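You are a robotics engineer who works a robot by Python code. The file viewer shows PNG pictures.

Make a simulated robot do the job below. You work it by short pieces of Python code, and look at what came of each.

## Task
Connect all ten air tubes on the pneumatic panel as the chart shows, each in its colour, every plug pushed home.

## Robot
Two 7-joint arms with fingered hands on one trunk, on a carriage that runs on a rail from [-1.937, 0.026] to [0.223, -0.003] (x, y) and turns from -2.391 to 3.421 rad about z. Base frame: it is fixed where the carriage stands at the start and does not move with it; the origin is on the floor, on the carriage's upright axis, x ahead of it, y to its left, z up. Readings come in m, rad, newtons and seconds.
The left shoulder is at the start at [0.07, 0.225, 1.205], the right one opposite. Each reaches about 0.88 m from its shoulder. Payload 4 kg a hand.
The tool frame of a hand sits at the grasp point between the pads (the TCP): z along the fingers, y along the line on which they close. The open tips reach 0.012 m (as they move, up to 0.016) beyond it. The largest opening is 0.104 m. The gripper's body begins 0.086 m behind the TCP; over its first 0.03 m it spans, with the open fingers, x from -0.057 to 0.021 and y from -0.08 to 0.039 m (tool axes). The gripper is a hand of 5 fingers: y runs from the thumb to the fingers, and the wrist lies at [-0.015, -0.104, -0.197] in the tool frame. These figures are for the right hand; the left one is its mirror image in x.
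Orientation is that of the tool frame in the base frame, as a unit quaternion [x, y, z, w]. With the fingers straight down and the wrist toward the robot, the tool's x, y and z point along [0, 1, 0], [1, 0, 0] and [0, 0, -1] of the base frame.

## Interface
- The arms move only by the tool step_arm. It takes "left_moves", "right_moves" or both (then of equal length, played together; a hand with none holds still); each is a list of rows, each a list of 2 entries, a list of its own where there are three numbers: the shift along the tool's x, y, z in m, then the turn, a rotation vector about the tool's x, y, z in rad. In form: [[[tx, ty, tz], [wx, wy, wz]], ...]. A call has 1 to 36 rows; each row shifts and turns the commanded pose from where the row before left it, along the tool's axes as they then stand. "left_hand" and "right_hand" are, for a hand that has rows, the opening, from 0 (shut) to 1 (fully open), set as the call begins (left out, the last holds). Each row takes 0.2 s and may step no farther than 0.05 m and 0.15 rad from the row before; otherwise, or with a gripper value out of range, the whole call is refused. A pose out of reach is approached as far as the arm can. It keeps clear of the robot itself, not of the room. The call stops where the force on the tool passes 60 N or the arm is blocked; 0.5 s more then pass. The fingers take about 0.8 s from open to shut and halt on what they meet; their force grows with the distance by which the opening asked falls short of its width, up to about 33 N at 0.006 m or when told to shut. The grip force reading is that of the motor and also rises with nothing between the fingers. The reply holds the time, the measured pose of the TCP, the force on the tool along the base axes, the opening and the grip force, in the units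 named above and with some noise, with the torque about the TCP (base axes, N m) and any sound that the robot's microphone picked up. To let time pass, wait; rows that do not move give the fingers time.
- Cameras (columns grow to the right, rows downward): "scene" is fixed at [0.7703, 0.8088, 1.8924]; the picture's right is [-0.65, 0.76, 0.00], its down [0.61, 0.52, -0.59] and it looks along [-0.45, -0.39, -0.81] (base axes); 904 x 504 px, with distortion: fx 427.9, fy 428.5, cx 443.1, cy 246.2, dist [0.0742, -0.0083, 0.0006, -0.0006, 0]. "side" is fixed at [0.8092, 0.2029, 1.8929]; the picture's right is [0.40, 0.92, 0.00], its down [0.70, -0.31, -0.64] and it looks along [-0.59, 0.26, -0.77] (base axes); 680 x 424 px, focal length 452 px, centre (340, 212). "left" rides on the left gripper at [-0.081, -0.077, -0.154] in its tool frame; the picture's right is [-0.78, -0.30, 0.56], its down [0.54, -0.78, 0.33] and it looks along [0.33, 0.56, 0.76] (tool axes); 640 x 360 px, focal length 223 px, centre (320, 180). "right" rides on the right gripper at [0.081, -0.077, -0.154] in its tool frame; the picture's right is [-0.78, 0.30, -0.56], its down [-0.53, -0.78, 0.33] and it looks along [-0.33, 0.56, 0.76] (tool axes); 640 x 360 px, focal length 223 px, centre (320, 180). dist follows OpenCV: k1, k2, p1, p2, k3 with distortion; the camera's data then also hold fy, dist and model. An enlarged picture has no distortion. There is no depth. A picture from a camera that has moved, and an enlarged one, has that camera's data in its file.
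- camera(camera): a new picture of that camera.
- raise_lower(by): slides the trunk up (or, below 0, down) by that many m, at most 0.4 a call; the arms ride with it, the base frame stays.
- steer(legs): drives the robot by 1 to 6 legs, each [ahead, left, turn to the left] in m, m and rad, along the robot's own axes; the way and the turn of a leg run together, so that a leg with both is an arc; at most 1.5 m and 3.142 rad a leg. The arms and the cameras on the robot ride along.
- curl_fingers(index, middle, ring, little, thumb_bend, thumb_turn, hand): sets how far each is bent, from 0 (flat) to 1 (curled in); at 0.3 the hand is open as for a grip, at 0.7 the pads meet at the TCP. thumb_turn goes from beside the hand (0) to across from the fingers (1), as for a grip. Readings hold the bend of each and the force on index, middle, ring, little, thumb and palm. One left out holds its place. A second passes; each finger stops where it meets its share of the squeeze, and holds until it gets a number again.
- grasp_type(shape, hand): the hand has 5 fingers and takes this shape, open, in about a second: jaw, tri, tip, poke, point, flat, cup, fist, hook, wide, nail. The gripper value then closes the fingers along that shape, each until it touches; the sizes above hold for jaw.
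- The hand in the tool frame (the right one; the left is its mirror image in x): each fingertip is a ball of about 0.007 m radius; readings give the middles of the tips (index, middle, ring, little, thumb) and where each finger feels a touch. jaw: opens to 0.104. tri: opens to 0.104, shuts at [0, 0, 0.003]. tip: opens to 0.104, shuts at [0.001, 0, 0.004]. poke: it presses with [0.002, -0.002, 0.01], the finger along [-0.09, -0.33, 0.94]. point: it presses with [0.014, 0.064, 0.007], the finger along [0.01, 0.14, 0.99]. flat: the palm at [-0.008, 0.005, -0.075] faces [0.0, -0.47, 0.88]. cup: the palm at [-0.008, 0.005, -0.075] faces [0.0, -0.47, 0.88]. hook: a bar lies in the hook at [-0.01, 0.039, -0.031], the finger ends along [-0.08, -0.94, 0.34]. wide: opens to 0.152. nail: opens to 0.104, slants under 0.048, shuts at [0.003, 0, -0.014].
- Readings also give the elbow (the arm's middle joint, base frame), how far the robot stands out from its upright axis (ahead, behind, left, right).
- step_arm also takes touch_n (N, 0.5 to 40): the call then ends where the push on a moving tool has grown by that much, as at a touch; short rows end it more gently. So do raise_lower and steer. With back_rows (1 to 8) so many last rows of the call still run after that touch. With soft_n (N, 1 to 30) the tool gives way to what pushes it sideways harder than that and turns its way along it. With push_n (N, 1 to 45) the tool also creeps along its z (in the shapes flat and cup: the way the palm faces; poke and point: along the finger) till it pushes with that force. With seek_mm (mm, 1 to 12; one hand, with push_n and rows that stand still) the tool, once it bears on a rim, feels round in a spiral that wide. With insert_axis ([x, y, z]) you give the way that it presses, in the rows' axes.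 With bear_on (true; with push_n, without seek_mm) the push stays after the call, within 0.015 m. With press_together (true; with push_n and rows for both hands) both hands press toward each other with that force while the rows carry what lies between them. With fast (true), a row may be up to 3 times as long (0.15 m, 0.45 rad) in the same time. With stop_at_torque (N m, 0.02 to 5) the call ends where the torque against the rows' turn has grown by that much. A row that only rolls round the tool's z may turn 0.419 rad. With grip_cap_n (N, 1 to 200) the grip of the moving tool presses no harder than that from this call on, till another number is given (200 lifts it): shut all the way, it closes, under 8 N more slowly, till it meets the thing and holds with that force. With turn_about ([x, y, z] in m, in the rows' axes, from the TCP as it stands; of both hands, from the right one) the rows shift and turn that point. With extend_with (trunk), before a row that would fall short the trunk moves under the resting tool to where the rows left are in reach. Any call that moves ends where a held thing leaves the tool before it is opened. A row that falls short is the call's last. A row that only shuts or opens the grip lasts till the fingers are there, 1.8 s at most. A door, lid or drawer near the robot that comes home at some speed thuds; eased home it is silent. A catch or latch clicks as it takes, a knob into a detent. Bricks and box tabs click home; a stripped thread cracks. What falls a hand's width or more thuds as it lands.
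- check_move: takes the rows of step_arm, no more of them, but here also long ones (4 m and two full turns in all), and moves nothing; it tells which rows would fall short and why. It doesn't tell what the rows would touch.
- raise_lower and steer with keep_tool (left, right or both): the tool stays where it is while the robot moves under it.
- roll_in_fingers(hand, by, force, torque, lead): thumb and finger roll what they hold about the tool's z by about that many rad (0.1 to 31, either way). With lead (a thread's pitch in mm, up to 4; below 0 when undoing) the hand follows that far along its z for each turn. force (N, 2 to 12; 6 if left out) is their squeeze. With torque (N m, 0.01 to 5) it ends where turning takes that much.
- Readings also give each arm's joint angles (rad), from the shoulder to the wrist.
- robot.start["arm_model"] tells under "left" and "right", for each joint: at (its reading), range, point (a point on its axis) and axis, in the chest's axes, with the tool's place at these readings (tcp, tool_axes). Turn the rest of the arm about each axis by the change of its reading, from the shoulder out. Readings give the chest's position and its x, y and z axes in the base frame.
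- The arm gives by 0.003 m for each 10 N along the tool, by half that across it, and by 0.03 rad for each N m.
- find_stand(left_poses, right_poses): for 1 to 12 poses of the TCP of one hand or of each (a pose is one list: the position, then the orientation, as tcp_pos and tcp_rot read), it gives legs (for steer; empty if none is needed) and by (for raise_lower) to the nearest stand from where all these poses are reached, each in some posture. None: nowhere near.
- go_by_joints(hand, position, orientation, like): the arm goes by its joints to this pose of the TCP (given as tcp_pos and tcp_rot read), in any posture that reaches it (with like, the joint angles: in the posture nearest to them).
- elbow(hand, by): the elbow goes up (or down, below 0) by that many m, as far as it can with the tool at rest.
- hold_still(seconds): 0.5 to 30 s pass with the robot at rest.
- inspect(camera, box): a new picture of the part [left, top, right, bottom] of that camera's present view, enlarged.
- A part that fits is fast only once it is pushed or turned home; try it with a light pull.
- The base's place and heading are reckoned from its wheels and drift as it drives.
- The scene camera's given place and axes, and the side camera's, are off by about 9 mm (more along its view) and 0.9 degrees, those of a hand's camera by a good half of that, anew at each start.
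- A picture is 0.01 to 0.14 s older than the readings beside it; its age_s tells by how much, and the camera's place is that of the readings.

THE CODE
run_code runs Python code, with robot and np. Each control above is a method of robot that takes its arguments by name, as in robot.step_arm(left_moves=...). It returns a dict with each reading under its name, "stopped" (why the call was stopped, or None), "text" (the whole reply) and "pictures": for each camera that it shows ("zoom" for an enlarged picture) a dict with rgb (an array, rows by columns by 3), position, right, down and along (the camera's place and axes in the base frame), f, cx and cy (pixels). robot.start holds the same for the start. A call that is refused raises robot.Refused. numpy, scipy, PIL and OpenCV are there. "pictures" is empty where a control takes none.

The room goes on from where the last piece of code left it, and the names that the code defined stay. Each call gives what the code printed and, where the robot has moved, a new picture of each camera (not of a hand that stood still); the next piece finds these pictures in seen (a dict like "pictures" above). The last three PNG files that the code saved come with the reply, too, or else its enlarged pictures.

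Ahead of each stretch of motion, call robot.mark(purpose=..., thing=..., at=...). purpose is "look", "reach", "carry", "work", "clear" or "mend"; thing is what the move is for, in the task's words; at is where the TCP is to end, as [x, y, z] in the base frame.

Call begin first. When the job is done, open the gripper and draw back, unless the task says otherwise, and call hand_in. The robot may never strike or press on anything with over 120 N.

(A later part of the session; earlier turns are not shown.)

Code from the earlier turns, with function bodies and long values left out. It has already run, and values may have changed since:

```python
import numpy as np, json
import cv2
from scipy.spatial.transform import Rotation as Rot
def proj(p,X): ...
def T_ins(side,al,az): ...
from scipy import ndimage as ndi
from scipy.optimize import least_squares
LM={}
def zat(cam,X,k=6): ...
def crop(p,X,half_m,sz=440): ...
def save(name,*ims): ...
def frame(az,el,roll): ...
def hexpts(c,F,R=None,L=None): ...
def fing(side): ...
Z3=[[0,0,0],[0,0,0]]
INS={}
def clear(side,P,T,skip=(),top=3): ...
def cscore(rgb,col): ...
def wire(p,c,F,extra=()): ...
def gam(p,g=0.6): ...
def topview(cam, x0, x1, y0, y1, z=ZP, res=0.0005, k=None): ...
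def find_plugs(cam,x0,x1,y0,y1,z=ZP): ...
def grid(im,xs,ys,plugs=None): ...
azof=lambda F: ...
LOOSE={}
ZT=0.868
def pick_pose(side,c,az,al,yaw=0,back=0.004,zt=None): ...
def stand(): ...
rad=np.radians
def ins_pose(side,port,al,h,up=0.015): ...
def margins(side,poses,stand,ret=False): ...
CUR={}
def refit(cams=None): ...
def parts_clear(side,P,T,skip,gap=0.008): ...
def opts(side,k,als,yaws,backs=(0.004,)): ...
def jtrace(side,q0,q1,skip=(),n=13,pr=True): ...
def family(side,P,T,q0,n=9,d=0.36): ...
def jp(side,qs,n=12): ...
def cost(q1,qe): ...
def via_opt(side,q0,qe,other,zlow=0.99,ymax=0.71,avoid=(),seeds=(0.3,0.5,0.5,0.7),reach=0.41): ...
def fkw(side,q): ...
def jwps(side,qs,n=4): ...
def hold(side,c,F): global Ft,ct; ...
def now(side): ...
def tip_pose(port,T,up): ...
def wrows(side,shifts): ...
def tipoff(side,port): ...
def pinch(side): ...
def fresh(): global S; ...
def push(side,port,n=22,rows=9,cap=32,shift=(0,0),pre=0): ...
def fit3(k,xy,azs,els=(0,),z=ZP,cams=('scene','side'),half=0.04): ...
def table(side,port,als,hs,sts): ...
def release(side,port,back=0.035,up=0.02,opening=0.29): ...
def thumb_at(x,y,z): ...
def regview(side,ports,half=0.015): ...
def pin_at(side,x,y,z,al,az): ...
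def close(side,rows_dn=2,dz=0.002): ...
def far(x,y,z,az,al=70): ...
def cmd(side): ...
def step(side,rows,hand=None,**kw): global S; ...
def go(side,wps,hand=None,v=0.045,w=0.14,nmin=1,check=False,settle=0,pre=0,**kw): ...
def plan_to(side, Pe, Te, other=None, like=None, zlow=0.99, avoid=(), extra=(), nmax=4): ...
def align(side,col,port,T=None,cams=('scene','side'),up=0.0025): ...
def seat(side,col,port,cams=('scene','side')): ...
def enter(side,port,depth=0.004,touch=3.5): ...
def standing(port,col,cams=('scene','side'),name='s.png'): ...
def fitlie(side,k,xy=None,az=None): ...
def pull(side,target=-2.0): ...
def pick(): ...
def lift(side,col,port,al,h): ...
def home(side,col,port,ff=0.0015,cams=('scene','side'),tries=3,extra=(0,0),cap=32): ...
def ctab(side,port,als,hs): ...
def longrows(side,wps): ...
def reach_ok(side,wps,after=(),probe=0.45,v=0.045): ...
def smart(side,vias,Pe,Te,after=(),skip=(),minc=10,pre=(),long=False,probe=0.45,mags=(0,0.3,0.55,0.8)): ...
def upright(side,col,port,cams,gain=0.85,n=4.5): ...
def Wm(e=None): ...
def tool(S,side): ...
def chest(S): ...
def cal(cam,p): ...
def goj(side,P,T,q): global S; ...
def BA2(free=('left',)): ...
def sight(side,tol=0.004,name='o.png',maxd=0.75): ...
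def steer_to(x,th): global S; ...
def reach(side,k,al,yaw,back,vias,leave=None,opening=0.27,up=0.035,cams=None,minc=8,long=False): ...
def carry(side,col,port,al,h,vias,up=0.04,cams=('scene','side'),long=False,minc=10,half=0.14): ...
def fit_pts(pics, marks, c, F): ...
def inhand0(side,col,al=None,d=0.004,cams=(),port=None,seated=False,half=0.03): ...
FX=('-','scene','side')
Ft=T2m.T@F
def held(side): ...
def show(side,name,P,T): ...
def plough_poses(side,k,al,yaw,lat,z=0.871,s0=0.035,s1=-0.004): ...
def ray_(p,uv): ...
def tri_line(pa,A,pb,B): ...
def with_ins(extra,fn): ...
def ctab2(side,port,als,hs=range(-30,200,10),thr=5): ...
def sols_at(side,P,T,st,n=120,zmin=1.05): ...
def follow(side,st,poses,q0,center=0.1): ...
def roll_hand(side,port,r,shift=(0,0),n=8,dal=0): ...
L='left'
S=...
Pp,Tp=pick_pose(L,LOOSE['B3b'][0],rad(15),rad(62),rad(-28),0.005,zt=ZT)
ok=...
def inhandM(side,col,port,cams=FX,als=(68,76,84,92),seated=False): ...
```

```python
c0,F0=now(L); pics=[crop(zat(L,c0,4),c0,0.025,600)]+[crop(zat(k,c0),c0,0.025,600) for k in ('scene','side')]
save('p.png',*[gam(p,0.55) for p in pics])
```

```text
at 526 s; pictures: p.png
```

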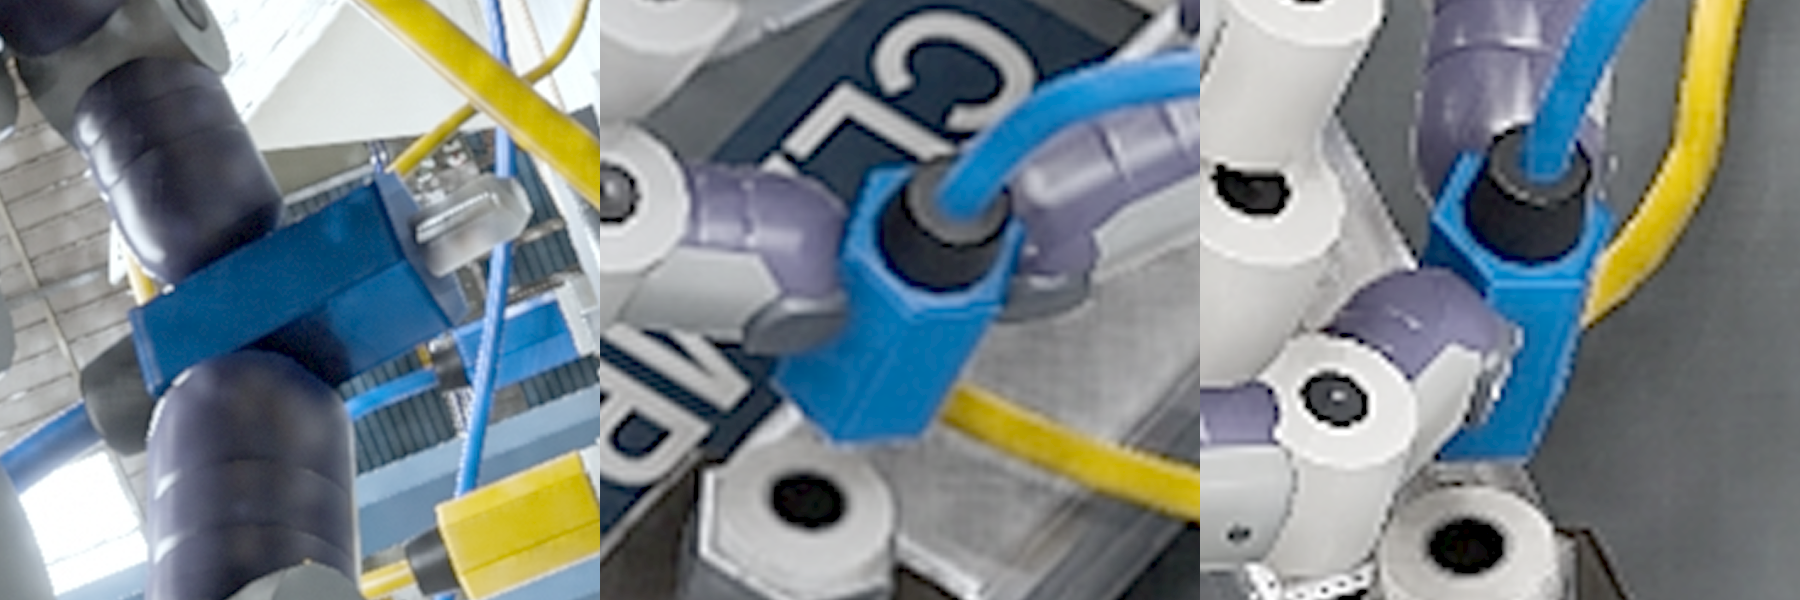

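```python
marks=[[(305,312,'r'),(402,303,'r'),(425,228,'r'),(242,252,'r'),(272,170,'r'),(235,442,'f'),(327,435,'f'),(175,380,'f')],
 [(290,282,'r'),(388,285,'r'),(413,215,'r'),(230,217,'r'),(262,153,'r'),(330,462,'f'),(232,460,'f')]]
c,F=fit_pts(pics[1:],marks,c0,F0); hold(L,c,F); print(np.round((c-LM['CI'])*1e3,1),F[:,2],np.round(tipoff(L,'CI')*1e3,1),np.degrees(np.arctan2(-Ft[0,2],Ft[2,2])),Ft[1,2])
save('t.png',*[wire(gam(p,0.6),c,F,[LM['CI']]) for p in pics])
T=T_ins(L,rad(70),rad(47)); print(clear(L,*ins_pose(L,'CI',70,47,0.016),skip=('CI',)),parts_clear(L,*ins_pose(L,'CI',70,47,0.016),['B3b']))
go(L,[tip_pose('CI',T,0.0025)],v=0.006,settle=1); print(np.round(tipoff(L,'CI')*1e3,1))
c,F=now(L); pics=[crop(zat(L,c,4),c,0.025,600)]+[crop(zat(k,c),c,0.025,600) for k in ('scene','side')]
save('p.png',*[wire(gam(p,0.6),c,F,[LM['CI']]) for p in pics])
```

```text
rms mm 0.22 [ 0.2  0.4 -0.   0.3  0.3 -0.1 -0.1 -0.3 -0.3 -0.1  0.   0.4  0.1  0.  -0.4 -0.1 -0.   0.1 -0.4 -0.2  0.3  0.1 -0.1  0.   0.  -0.2 -0.2 -0.3  0.2 -0. ]
[ 1.6  2.9 29.5] [-0.1756 -0.1668 -0.9702] [-2.3 -0.8  8.1] 81.83527371632611 -0.01890756217963629
[(10, 'cam', 'plate'), (14, 'wrist', 'CO*'), (17, 'thumb', 'cylC')] {}
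go 3 rows; stopped None err mm [-0.9  0.2 -0.1] deg [-0.2  0.3  0.2] F [-0.2, -1.3, 0.9] open 0.0047 q [-0.56  0.31  0.51  2.01 -1.43  0.98  0.46] []
[-1.1  0.   2.5]
at 527 s; pictures: scene, left, side, t.png, p.png
```

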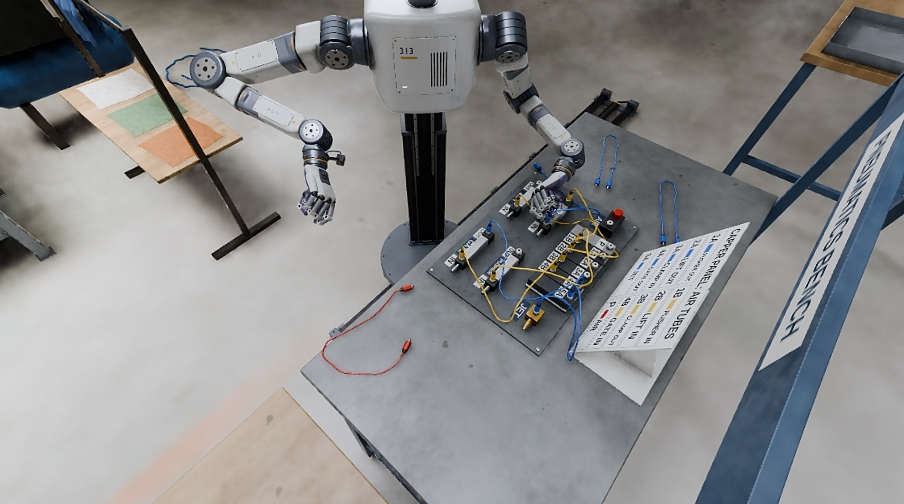

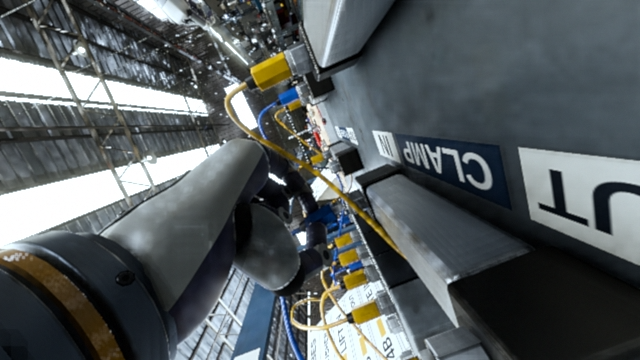

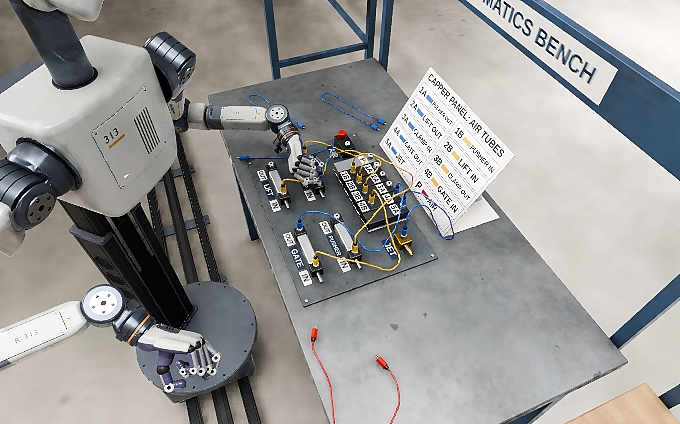

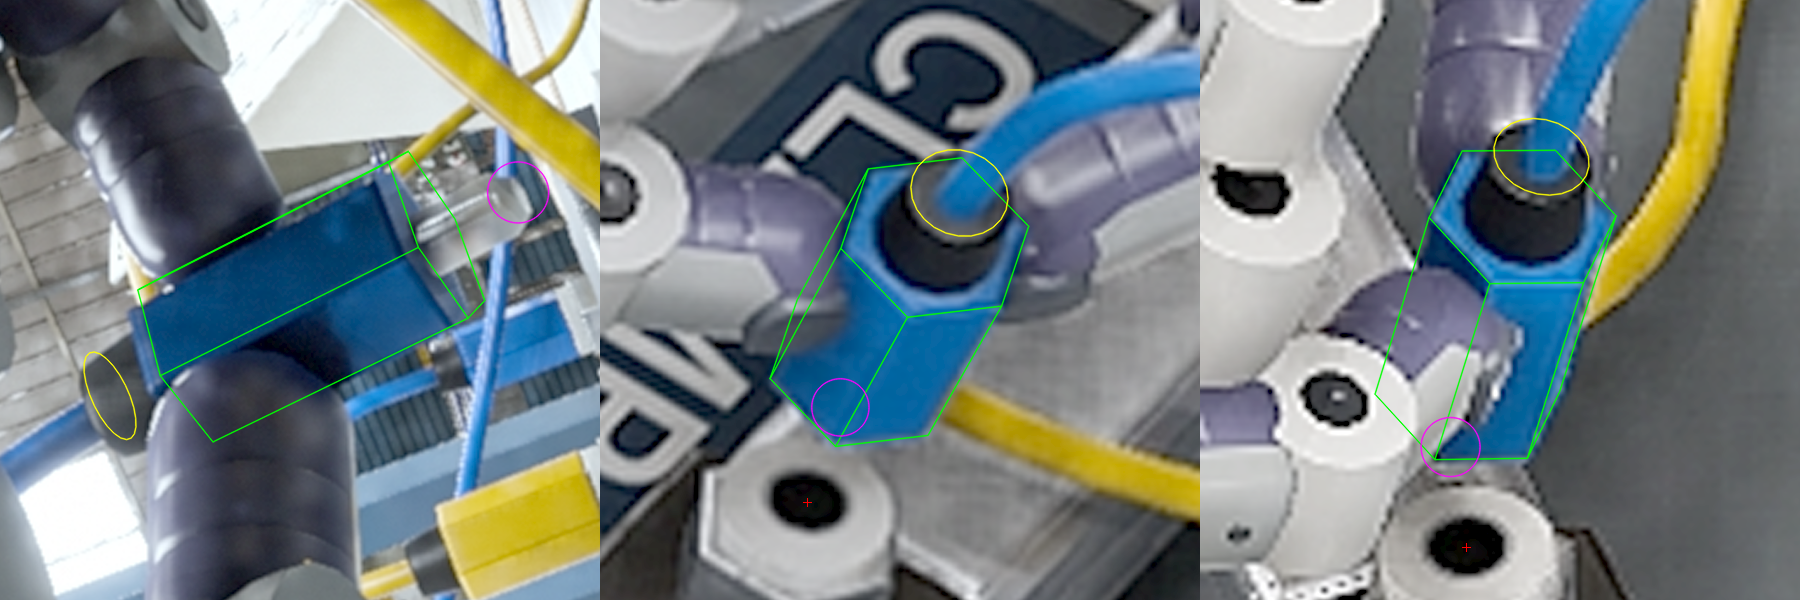

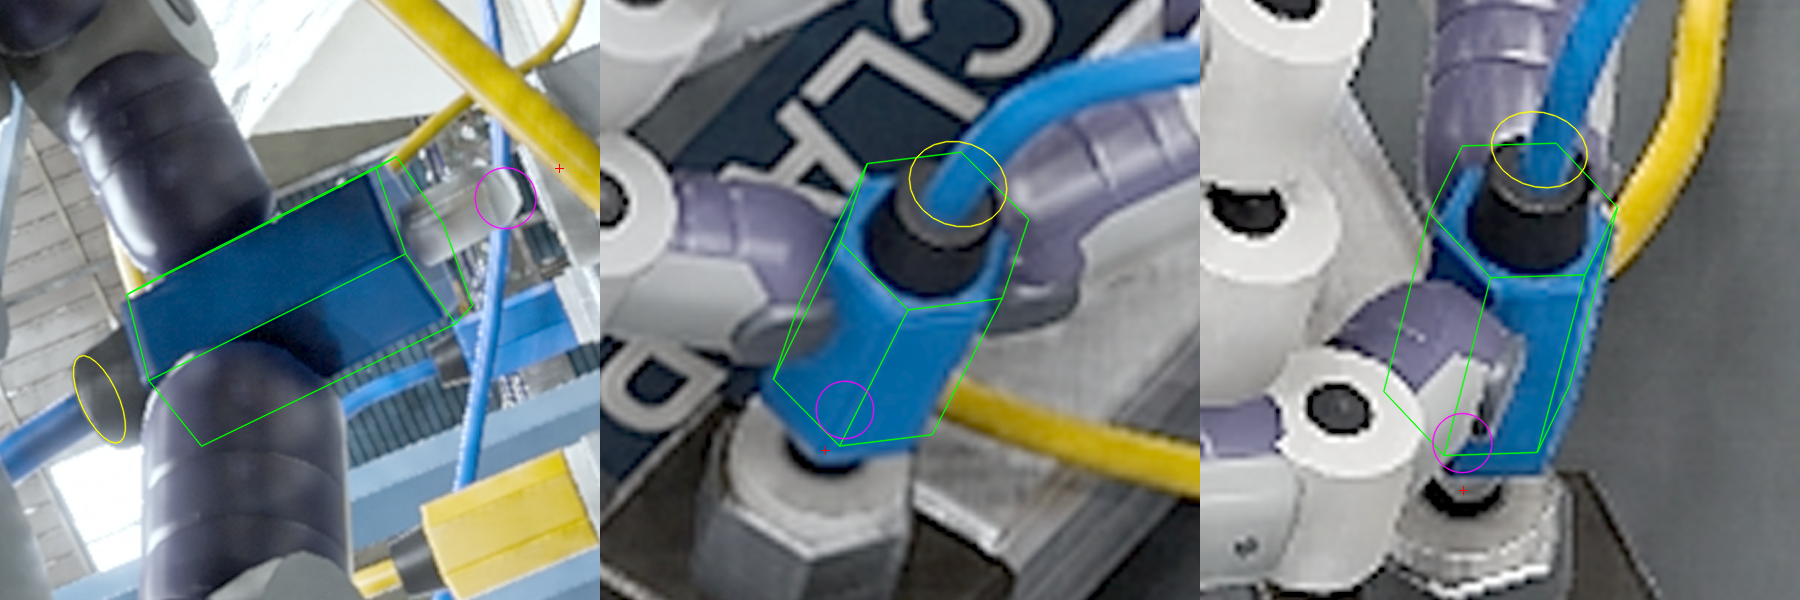

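```python
marks=[[(292,328,'r'),(390,320,'r'),(230,268,'r'),(222,464,'f'),(314,455,'f'),(162,398,'f')],[(297,298,'r'),(395,302,'r'),(237,234,'r'),(340,474,'f'),(245,476,'f')]]
c,F=fit_pts(pics[1:],marks,c,F); hold(L,c,F); print(np.round((c-LM['CI'])*1e3,1),F[:,2],np.round(tipoff(L,'CI')*1e3,1))
t=tipoff(L,'CI')
if np.hypot(*t[:2])<0.002:
    robot.mark(purpose='work',thing='blue plug into port CLAMP IN',at=(tool(S,L)[0]-[0,0,0.012]).round(3).tolist())
    enter(L,'CI'); c,F=inhand0(L,'B',cams=FX,port='CI')
```

```text
rms mm 0.19 [ 0.2  0.3 -0.1  0.2 -0.1 -0.4  0.1  0.   0.2 -0.1 -0.2 -0.2  0.1  0.2 -0.2 -0.2  0.1  0.  -0.   0.2  0.2  0.1]
[ 3.9  3.1 22.7] [-0.1651 -0.1558 -0.9739] [ 0.3 -0.4  1.3]
enter None tip [ 0.7 -0.4 -3.5] F [-0.5, 0.0, 2.8] [14.5, 0.1, 0.1, 0.1, 15.0, 0.1]
alpha 81 a_y 0.05 ahead 6.3 mm ct [-0.0077 -0.002  -0.0073] axis [-0.1  -0.17 -0.98] {'n': 92, 'good': 43}
   centre [ 4.3  3.7 20.3] tip [ 2.1 -0.1 -1.3] pinch [ 1.7  1.2 27.5]
at 528 s; pictures: scene, left, side, p.png
```

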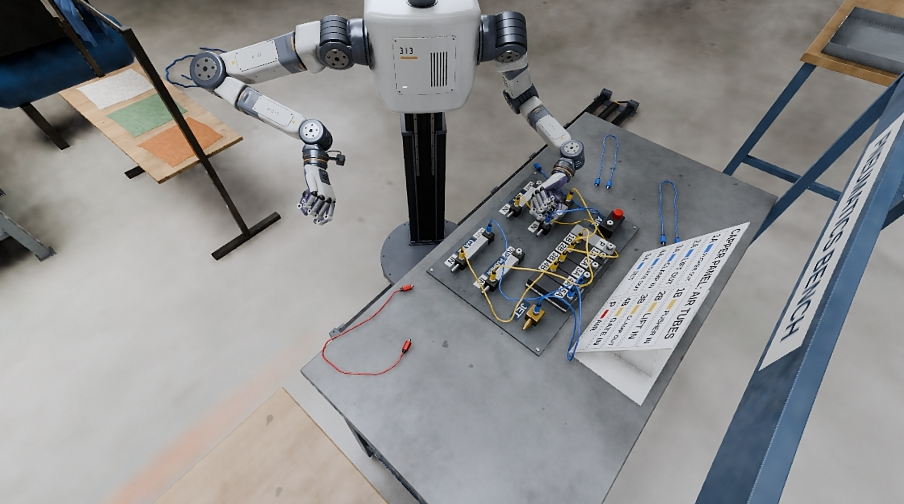

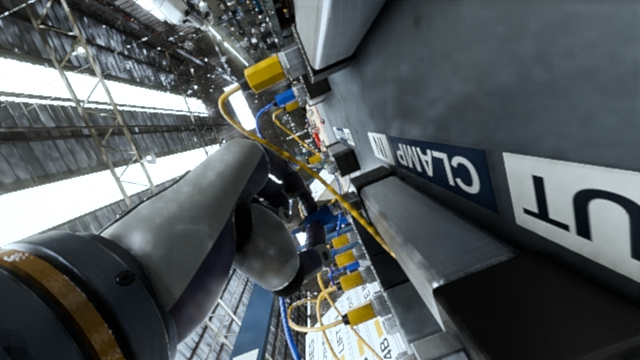

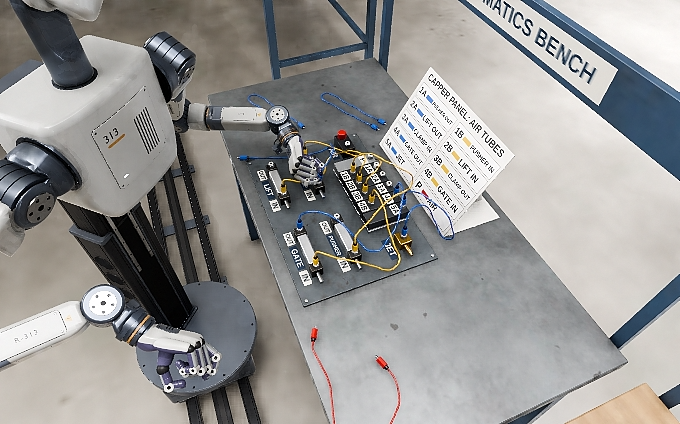

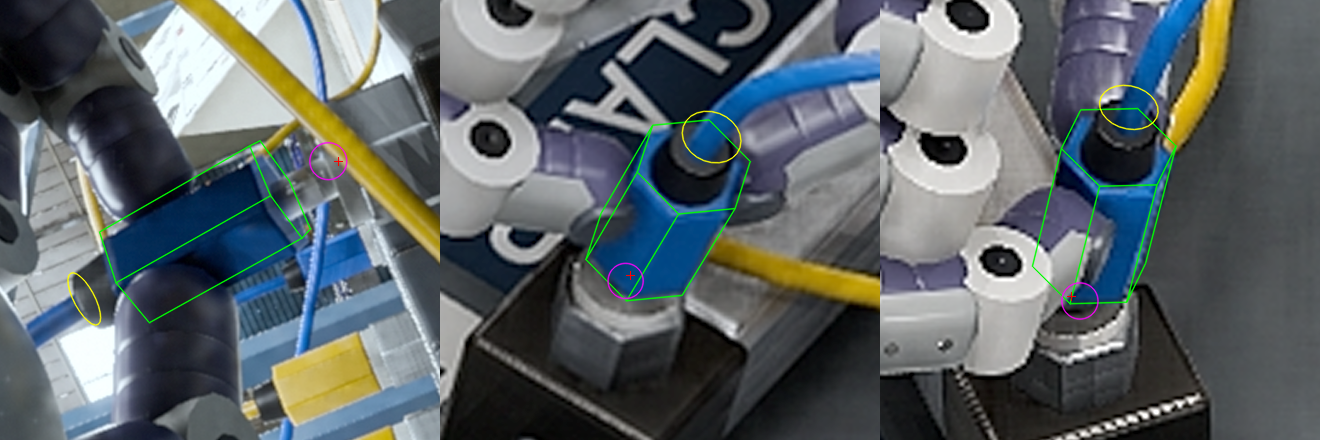

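```python
RC=[0.0053]
def fit_plug(pics,col,c,F,fixz=None,iters=(0.004,0.003,0.002,0.0012,0.0008),prior=None,flat=False,extra=None):
    sc=[ndi.gaussian_filter(cscore(p['rgb'],col),0.7) for p in pics]; c=np.array(c,float); c0=c.copy(); F0=F.copy()
    def edge(s,q,n,ts):
        pts=q+ts[:,None]*n
        if pts.min()<1 or pts[:,0].max()>s.shape[1]-1 or pts[:,1].max()>s.shape[0]-1: return None
        v=ndi.map_coordinates(s,[pts[:,1]-0.5,pts[:,0]-0.5],order=1); k=np.nonzero((v[:-1]>0.5)&(v[1:]<=0.5))[0]
        if len(k)==0: return None
        k=k[np.argmin(np.abs(ts[k]))]; return q+n*(ts[k]+0.5*(v[k]-0.5)/(v[k]-v[k+1]))
    for rng in iters:
        EE=[]
        for p,s in zip(pics,sc):
            E=[]; Lc=(hexpts(c,F)-c)@F; uv=proj(p,hexpts(c,F)); ppm=p['f']/((c-p['position'])@p['along']); v=(p['position']-c)@F; v/=np.linalg.norm(v)
            h=cv2.convexHull(uv.astype(np.float32),returnPoints=False).ravel(); mid_=uv.mean(0); ts=np.arange(-rng*ppm-2,rng*ppm+2,0.5); ct_=proj(p,c-F[:,2]*0.0175)
            for i,j in zip(h,np.roll(h,-1)):
                d=uv[j]-uv[i]; ln=np.linalg.norm(d); n=np.array([d[1],-d[0]])/max(ln,1e-6)
                if n@(uv[i]-mid_)<0: n=-n
                m=int(ln/ppm/0.001)
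                for t in (np.arange(m)+0.5)/max(m,1):
                    q=uv[i]+t*d
                    if v[2]<-0.3 and np.linalg.norm(q-ct_)<0.006*ppm: continue
                    e=edge(s,q,n,ts)
                    if e is not None: E.append((*(Lc[i]*(1-t)+Lc[j]*t),*e,*n,ppm,0))
            if v[2]<-0.4:
                a0=np.arctan2(v[1],v[0])
                for a in a0+np.linspace(-1.5,1.5,17):
                    l=np.array([RC[0]*np.cos(a),RC[0]*np.sin(a),-0.012]); q=proj(p,c+F@l); tg=proj(p,c+F@(l+1e-4*np.array([-np.sin(a),np.cos(a),0])))-q; n=np.array([tg[1],-tg[0]])/np.linalg.norm(tg)
                    if n@(proj(p,c-F[:,2]*0.012)-q)<0: n=-n
                    e=edge(s,q,n,ts)
                    if e is not None: E.append((*l,*e,*n,ppm,1))
            EE.append(np.array(E,float).reshape(-1,9))
        N=sum(len(a) for a in EE)
        if N<8: return c,F,dict(n=0,good=0)
        def res(x):
            cc=c+x[:3]; FF=F@Rot.from_rotvec(x[3:6]*50).as_matrix(); out=[]
            for p,a in zip(pics,EE):
                if not len(a): continue
                e=((proj(p,cc+a[:,:3]@FF.T)-a[:,3:5])*a[:,5:7]).sum(1)/a[:,7]/(rng/4); k=np.where(a[:,8]>0,0.6,np.where(e>0,3,0.4))
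                out.append(np.sign(e)*np.sqrt(np.log1p(e*e*k)/k))
            pr=[]
            if fixz is not None: pr.append((cc[2]-fixz)/3e-5)
            if flat: pr+= [FF[2,2]/0.002,FF[2,0]/0.01]
            sp,sr=prior or (0.01,0.5)
            pr+=list((cc-c0)/sp)+list(Rot.from_matrix(F0.T@FF).as_rotvec()/[sr,sr,max(sr,0.4)])
            if extra is not None: pr+=list(extra(cc,FF))
            return np.r_[np.concatenate(out),pr]
        s_=least_squares(res,np.zeros(6),x_scale=1e-3,max_nfev=12); x=s_.x
        c=c+x[:3];F=F@Rot.from_rotvec(x[3:6]*50).as_matrix()
    e=s_.fun[:N]; cl=np.concatenate([a[:,8] for a in EE])>0
    return c,F,dict(n=N,good=int((np.abs(e)<0.8).sum()),cres=round(float(np.median(e[cl])),1) if cl.any() else None)
for rc in (0.005,0.0054,0.0058):
    RC[0]=rc
    for p_,cl_ in (('GO','B'),('JET','B'),('GI','Y'),('B4','Y')): standing(p_,cl_,name=None)
```

```text
GO centre [ 0.   0.7 12.7] [ 0.02 -0.03 -1.  ] {'n': 145, 'good': 114, 'cres': -1.0}
JET centre [-0.2 -0.  12.9] [ 0.05 -0.01 -1.  ] {'n': 145, 'good': 82, 'cres': -0.9}
GI centre [ 0.4  0.2 12.3] [-0.01  0.01 -1.  ] {'n': 138, 'good': 102, 'cres': 0.0}
B4 centre [ 0.5  0.3 12.2] [-0.03 -0.01 -1.  ] {'n': 135, 'good': 90, 'cres': 0.2}
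GO centre [-0.1  0.6 12.6] [ 0.04 -0.02 -1.  ] {'n': 141, 'good': 99, 'cres': -1.0}
JET centre [-0.4 -0.1 12.8] [ 0.07  0.   -1.  ] {'n': 143, 'good': 81, 'cres': -0.9}
GI centre [ 0.2  0.2 12.4] [ 0.01  0.01 -1.  ] {'n': 137, 'good': 93, 'cres': -0.3}
B4 centre [ 0.5  0.3 12.4] [-0.01 -0.01 -1.  ] {'n': 135, 'good': 89, 'cres': -0.1}
GO centre [-0.2  0.6 12.7] [ 0.06 -0.02 -1.  ] {'n': 140, 'good': 93, 'cres': -1.1}
JET centre [-0.5 -0.1 12.8] [ 0.09  0.   -1.  ] {'n': 141, 'good': 69, 'cres': -1.1}
GI centre [-0.1  0.4 12. ] [ 0.03 -0.   -1.  ] {'n': 139, 'good': 79, 'cres': -0.6}
B4 centre [ 0.3  0.4 12.3] [ 0.01 -0.02 -1.  ] {'n': 129, 'good': 87, 'cres': -0.9}
at 528 s; pictures: 2311_zoom.png, 2313_zoom.png, 2315_zoom.png
```

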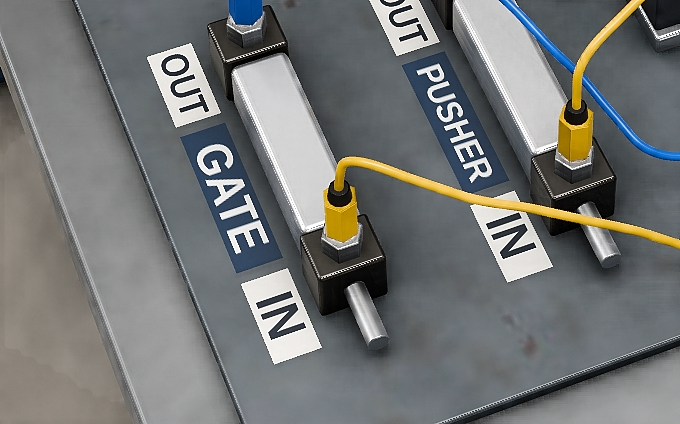

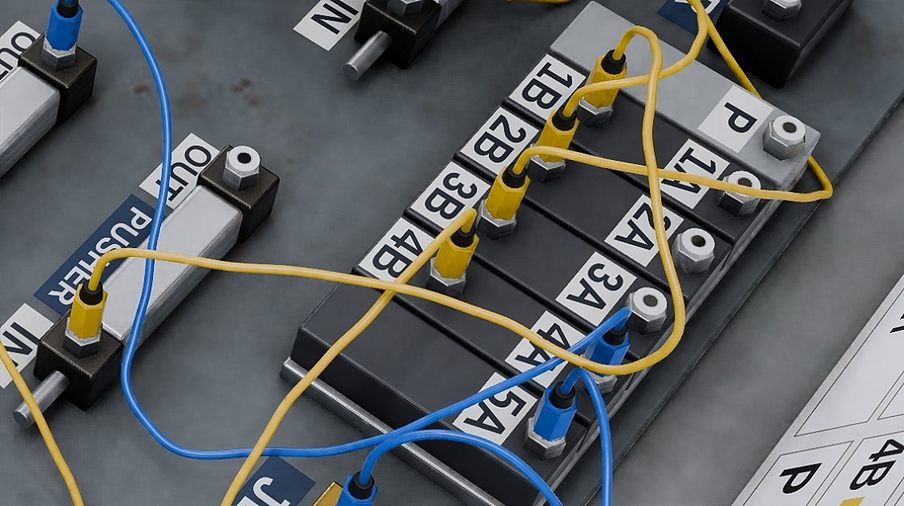

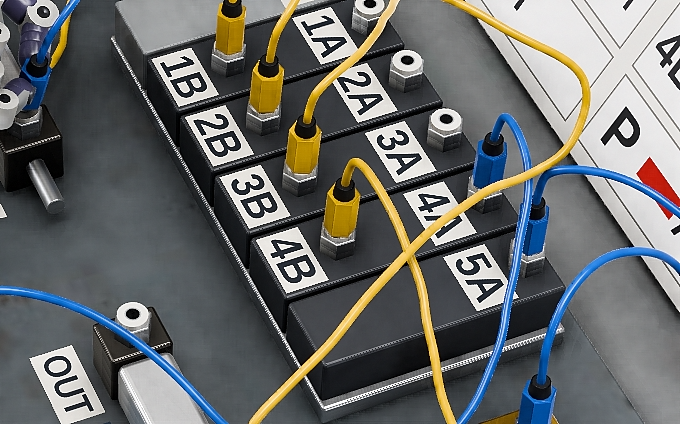

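```python
_fp=fit_plug
def fit_plug(pics,col,*a,**k):
    RC[0]={'B':0.0043,'Y':0.005,'R':0.0046}[col]; return _fp(pics,col,*a,**k)
for p_,cl_ in (('GO','B'),('JET','B')): standing(p_,cl_,name=None)
c,F=inhand0(L,'B',cams=FX,port='CI',seated=True)
c,F=upright(L,'B','CI',FX,gain=0.95,n=6); fing(L)
```

```text
GO centre [ 0.1  0.7 12.4] [-0.01 -0.04 -1.  ] {'n': 143, 'good': 138, 'cres': 0.0}
JET centre [-0.3  0.  12.3] [ 0.02 -0.   -1.  ] {'n': 144, 'good': 109, 'cres': 0.3}
alpha 82 a_y 0.01 ahead 7.4 mm ct [-0.009  -0.0024 -0.0074] axis [-0.15 -0.17 -0.97] {'n': 118, 'good': 78, 'cres': 0.1}
   centre [ 3.7  3.6 19.2] tip [ 0.5 -0.1 -2.3] pinch [ 1.7  1.2 27.5]
upright [-4.5 -4.6  0. ] None [2.7, 4.0, 5.5]
alpha 73 a_y 0.03 ahead 7.4 mm ct [-0.0079 -0.0009 -0.0067] axis [-0.02 -0.05 -1.  ] {'n': 124, 'good': 54, 'cres': 0.1}
   centre [ 1.7  1.1 18.5] tip [ 1.3  0.1 -3.4] pinch [-1.7 -1.6 26.1]
{'opening': 0.0035, 'finger_force': 23.5, 'finger forces': [22.4, 0.0, 0.0, 0.1, 26.7, 0.1], 'bend': [0.75, 1.0, 1.0, 1.0, 0.5, 1.0], 'touch': [[-0.0024, 0.0039, -0.0097], None, None, None, [-0.0039, -0.0095, -0.0095]], 'wrist_force': [2.7, 4.0, 5.5], 'wrist_torque': [0.06, 0.03, -0.04]} tips [-0.0038, 0.0098, -0.0123] [-0.0007, -0.013, -0.0143] stopped None
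at 530 s; pictures: scene, left, side, p.png
```

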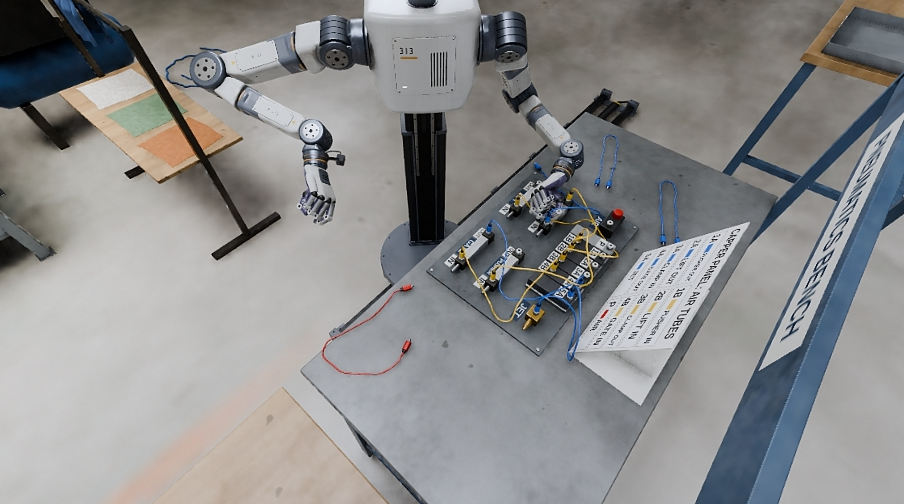

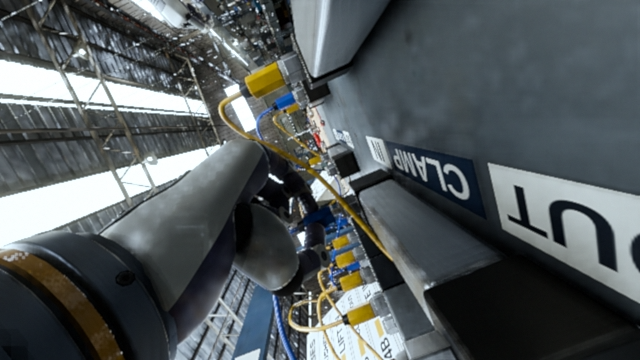

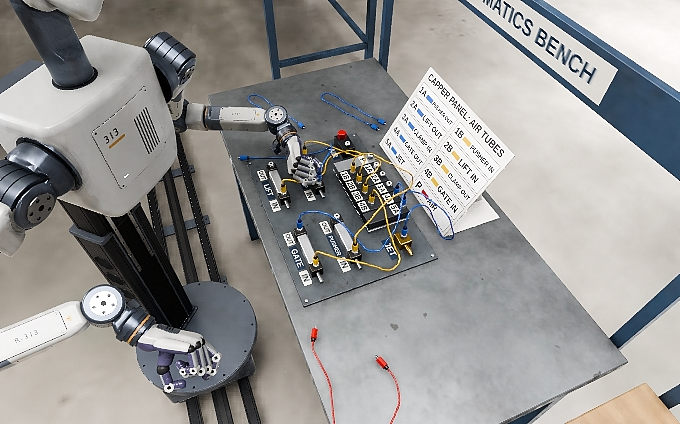

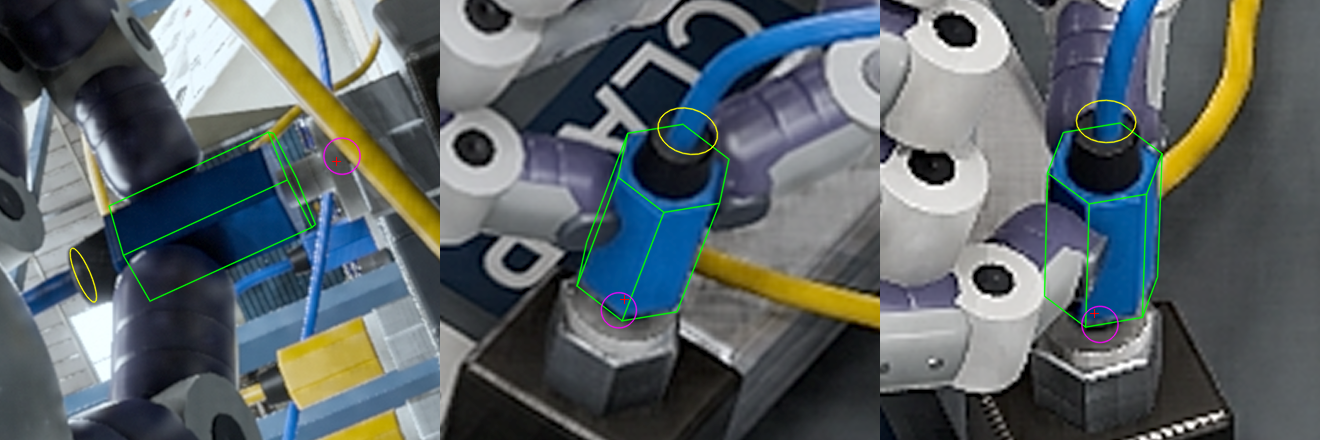

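```python
def finish(side,col,port,cams=FX,**k):
    sn=home(side,col,port,cams=cams,tries=1,**k); fing(side)
    if sn:
        pull(side)
        if S[side+'_wrist_force'][2]>0: step(side,wrows(side,[[0,0,0.0012]])+[Z3]*2); print(S[side+'_wrist_force'])
        inhand0(side,col,cams=cams,port=port,seated=True); INS[port]=col
    return sn
sn=finish(L,'B','CI',ff=0.001,extra=(-0.001,-0.001))
pl,im,xs,ys=find_plugs('side',-0.50,-0.02,0.28,0.72); print(pl)
im2,_,_=topview('scene',-0.50,-0.02,0.28,0.72)
save('t.png',grid(im,xs,ys),grid(im2,xs,ys))
```

```text
push None [-1.0, 0.7, 20.8] [33.1, 0.0, 0.0, 0.0, 33.5, 0.0] 0.0021 pinch off [-2.3 -2.9 19.3] ['heard: snap']
alpha 72 a_y -0.04 ahead 6.3 mm ct [-0.0044 -0.0005 -0.007 ] axis [-0.06  0.   -1.  ] {'n': 129, 'good': 86, 'cres': 0.2}
   centre [ 1.4  0.2 12.8] tip [ 0.2  0.3 -9.1] pinch [-2.3 -2.9 19.3]
{'opening': 0.0021, 'finger_force': 31.9, 'finger forces': [33.1, 0.0, 0.0, 0.0, 33.5, 0.0], 'bend': [0.74, 1.0, 1.0, 1.0, 0.5, 1.0], 'touch': [[-0.0016, 0.0052, -0.009], None, None, None, [-0.001, -0.0098, -0.0089]], 'wrist_force': [-1.0, 0.7, 20.8], 'wrist_torque': [-0.15, 0.08, 0.01]} tips [-0.0027, 0.0089, -0.0132] [0.0028, -0.0113, -0.0144] stopped None
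pull [-1.   0.7 20.8] [3.3 0.4 3. ] [2.6, -1.8, -2.6] k 2054 pinch rose 0.5
alpha 73 a_y -0.02 ahead 6.8 mm ct [-0.0063 -0.0011 -0.0083] axis [-0.05 -0.03 -1.  ] {'n': 126, 'good': 74, 'cres': 0.0}
   centre [ 1.3  0.8 12.9] tip [ 0.2  0.1 -9.1] pinch [-1.  -0.6 19.9]
[('B', array([-0.189 ,  0.6236,  0.865 ]), 1117), ('B', array([-0.2438,  0.62  ,  0.865 ]), 832), ('B', array([-0.3925,  0.5729,  0.865 ]), 2106), ('B', array([-0.1254,  0.5389,  0.865 ]), 1101), ('B', array([-0.172 ,  0.3763,  0.865 ]), 1130), ('B', array([-0.1094,  0.3748,  0.865 ]), 1335), ('B', array([-0.3063,  0.3462,  0.865 ]), 2364), ('Y', array([-0.1752,  0.7066,  0.865 ]), 993), ('Y', array([-0.2159,  0.6543,  0.865 ]), 2471), ('Y', array([-0.1235,  0.654 ,  0.865 ]), 1772), ('Y', array([-0.0761,  0.653 ,  0.865 ]), 1801), ('Y', array([-0.0305,  0.6528,  0.865 ]), 1562), ('Y', array([-0.2557,  0.5372,  0.865 ]), 1864), ('Y', array([-0.1227,  0.4187,  0.865 ]), 1559), ('R', array([-0.2883,  0.6857,  0.865 ]), 5547)]
at 533 s; pictures: scene, left, side, p.png, t.png
```

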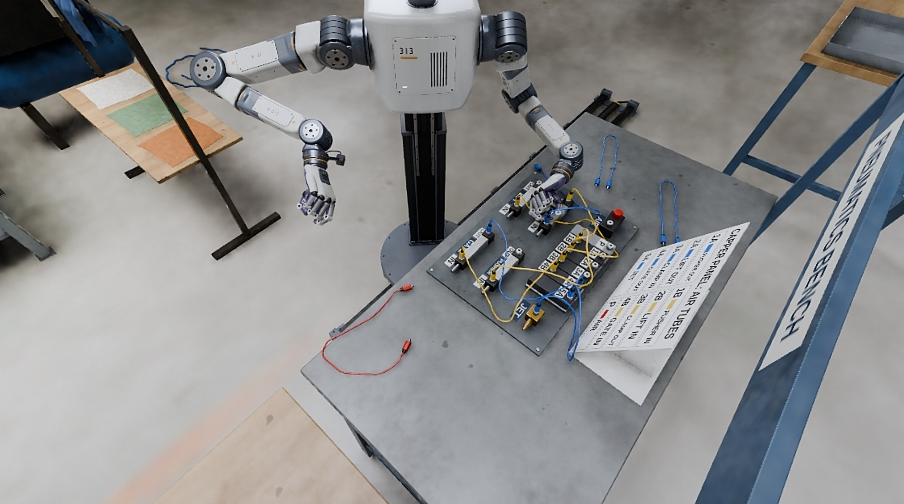

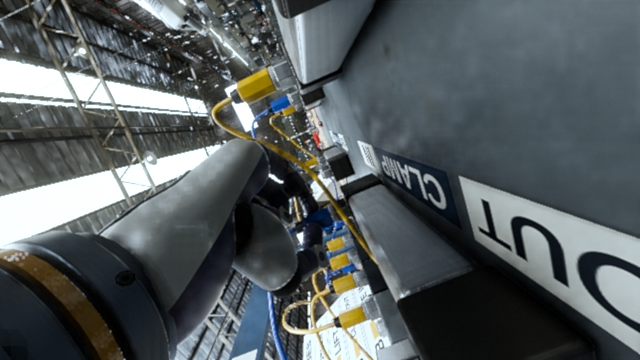

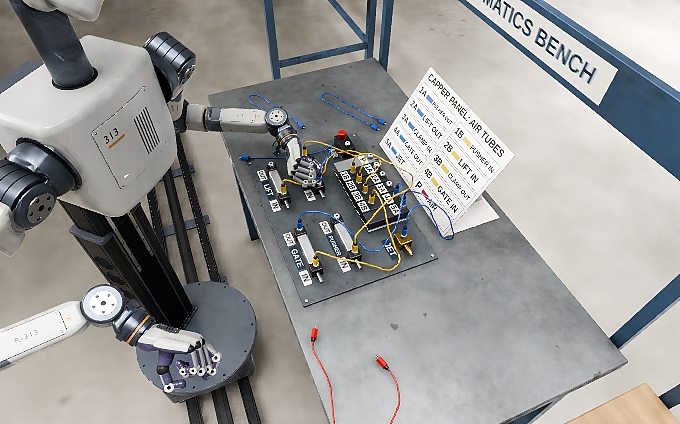

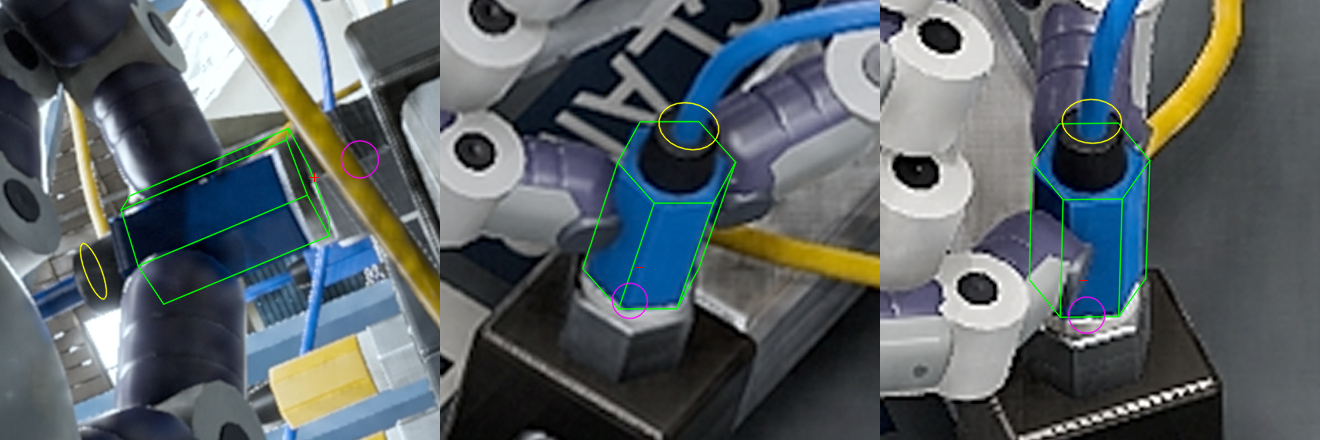

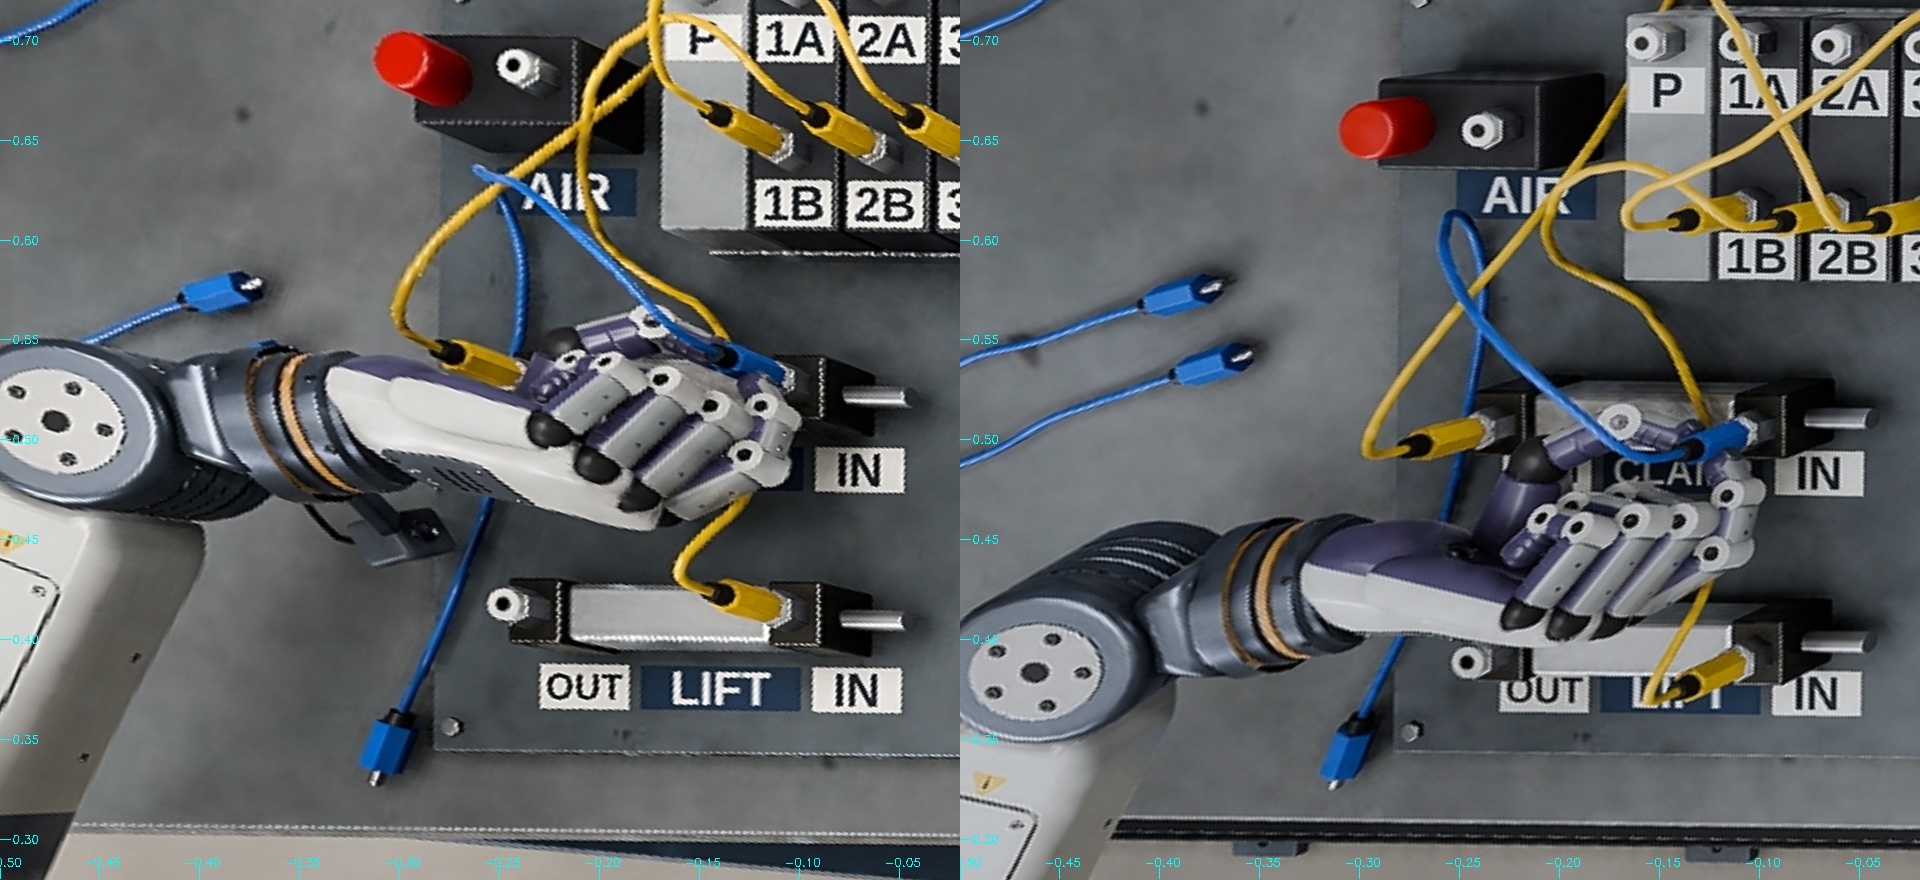

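```python
LOOSE.pop('B3b',None)
ims=fit3('B3a',(-0.304,0.346),[245,252]); save('p.png',*ims)
c,F=LOOSE['B3a']
for al in (66,74,82):
  for y in (-40,-30,-20):
    Pp,Tp=pick_pose(L,c,rad(azof(F)),rad(al),rad(y),0.003); print(al,y,[x for x in clear(L,Pp,Tp,top=8) if x[2]!='table'][:3],clear(L,Pp+Tp[:,1]*0.006,Tp,skip=('table',),top=1),np.round(margins(L,[(Pp,Tp)],stand()),2))
```

```text
B3a [-0.3029  0.3463  0.8677] az 246 el -2 {'n': 139, 'good': 104, 'cres': -0.1}
66 -40 [(-5, 'ring', 'plate'), (-4, 'lit', 'plate'), (0, 'mid', 'plate')] [(-5, 'ring', 'plate')] [0.54]
66 -30 [(-8, 'ring', 'plate'), (-4, 'lit', 'plate'), (-1, 'mid', 'plate')] [(-5, 'ring', 'plate')] [0.56]
66 -20 [(-8, 'ring', 'plate'), (-4, 'lit', 'plate'), (-1, 'mid', 'plate')] [(-8, 'ring', 'plate')] [0.58]
74 -40 [(-1, 'ring', 'plate'), (2, 'mid', 'plate'), (3, 'lit', 'plate')] [(-1, 'ring', 'plate')] [0.5]
74 -30 [(-3, 'ring', 'plate'), (1, 'mid', 'plate'), (3, 'lit', 'plate')] [(-2, 'ring', 'plate')] [0.52]
74 -20 [(-3, 'ring', 'plate'), (1, 'mid', 'plate'), (2, 'idx', 'plate')] [(-3, 'ring', 'plate')] [0.53]
82 -40 [(4, 'ring', 'plate'), (4, 'mid', 'plate'), (7, 'idx', 'plate')] [(4, 'mid', 'plate')] [0.47]
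82 -30 [(1, 'ring', 'plate'), (4, 'mid', 'plate'), (4, 'idx', 'plate')] [(3, 'ring', 'plate')] [0.48]
82 -20 [(1, 'ring', 'plate'), (2, 'idx', 'plate'), (3, 'mid', 'plate')] [(1, 'ring', 'plate')] [0.49]
at 533 s; pictures: p.png
```

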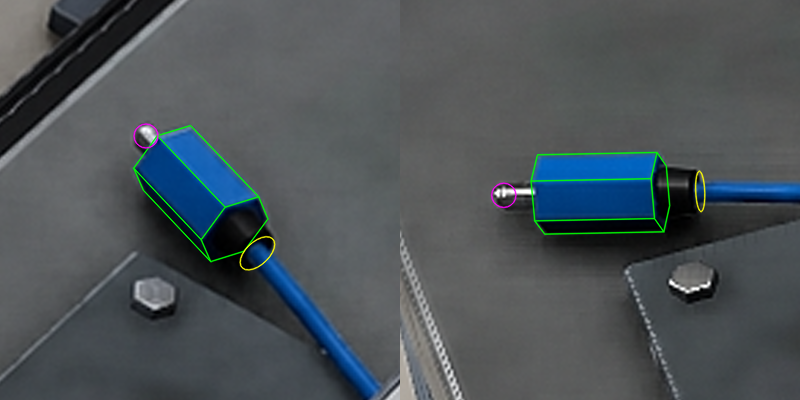

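```python
ok=reach(L,'B3a',81,-30,0.003,[((-0.135,0.46,1.0),0.08),((-0.21,0.41,1.03),0.4),((-0.29,0.355,0.98),0.9)],leave=('CI',0.04,0.022),opening=0.255,cams=('left',))
print(ok,S['left_elbow']); ims=standing('CI','B',name=None)+standing('LI','Y',name=None); save('s.png',*ims)
```

```text
path: turn 1.38 bulge 0.00 at 0, clearance 18
go 15 rows; stopped None err mm [-2.5 -0.   0.4] deg [ 0.1 -0.   0. ] F [-0.5, -0.1, -0.9] open 0.0273 q [-1.    0.65  0.64  2.11 -1.66  1.69  1.35] []
B3a [-0.302   0.347   0.8679] moved [0.9 0.7 0.2] az 248 el -7 {'n': 61, 'good': 50, 'cres': None}
True [-0.5128, 0.2075, 1.1529]
CI centre [ 0.9  1.1 12.9] [-0.03 -0.06 -1.  ] {'n': 138, 'good': 111, 'cres': -0.1}
LI centre [ 0.8 -0.9 12.6] [-0.01  0.06 -1.  ] {'n': 149, 'good': 127, 'cres': -0.0}
at 538 s; pictures: scene, left, side, p.png, s.png
```

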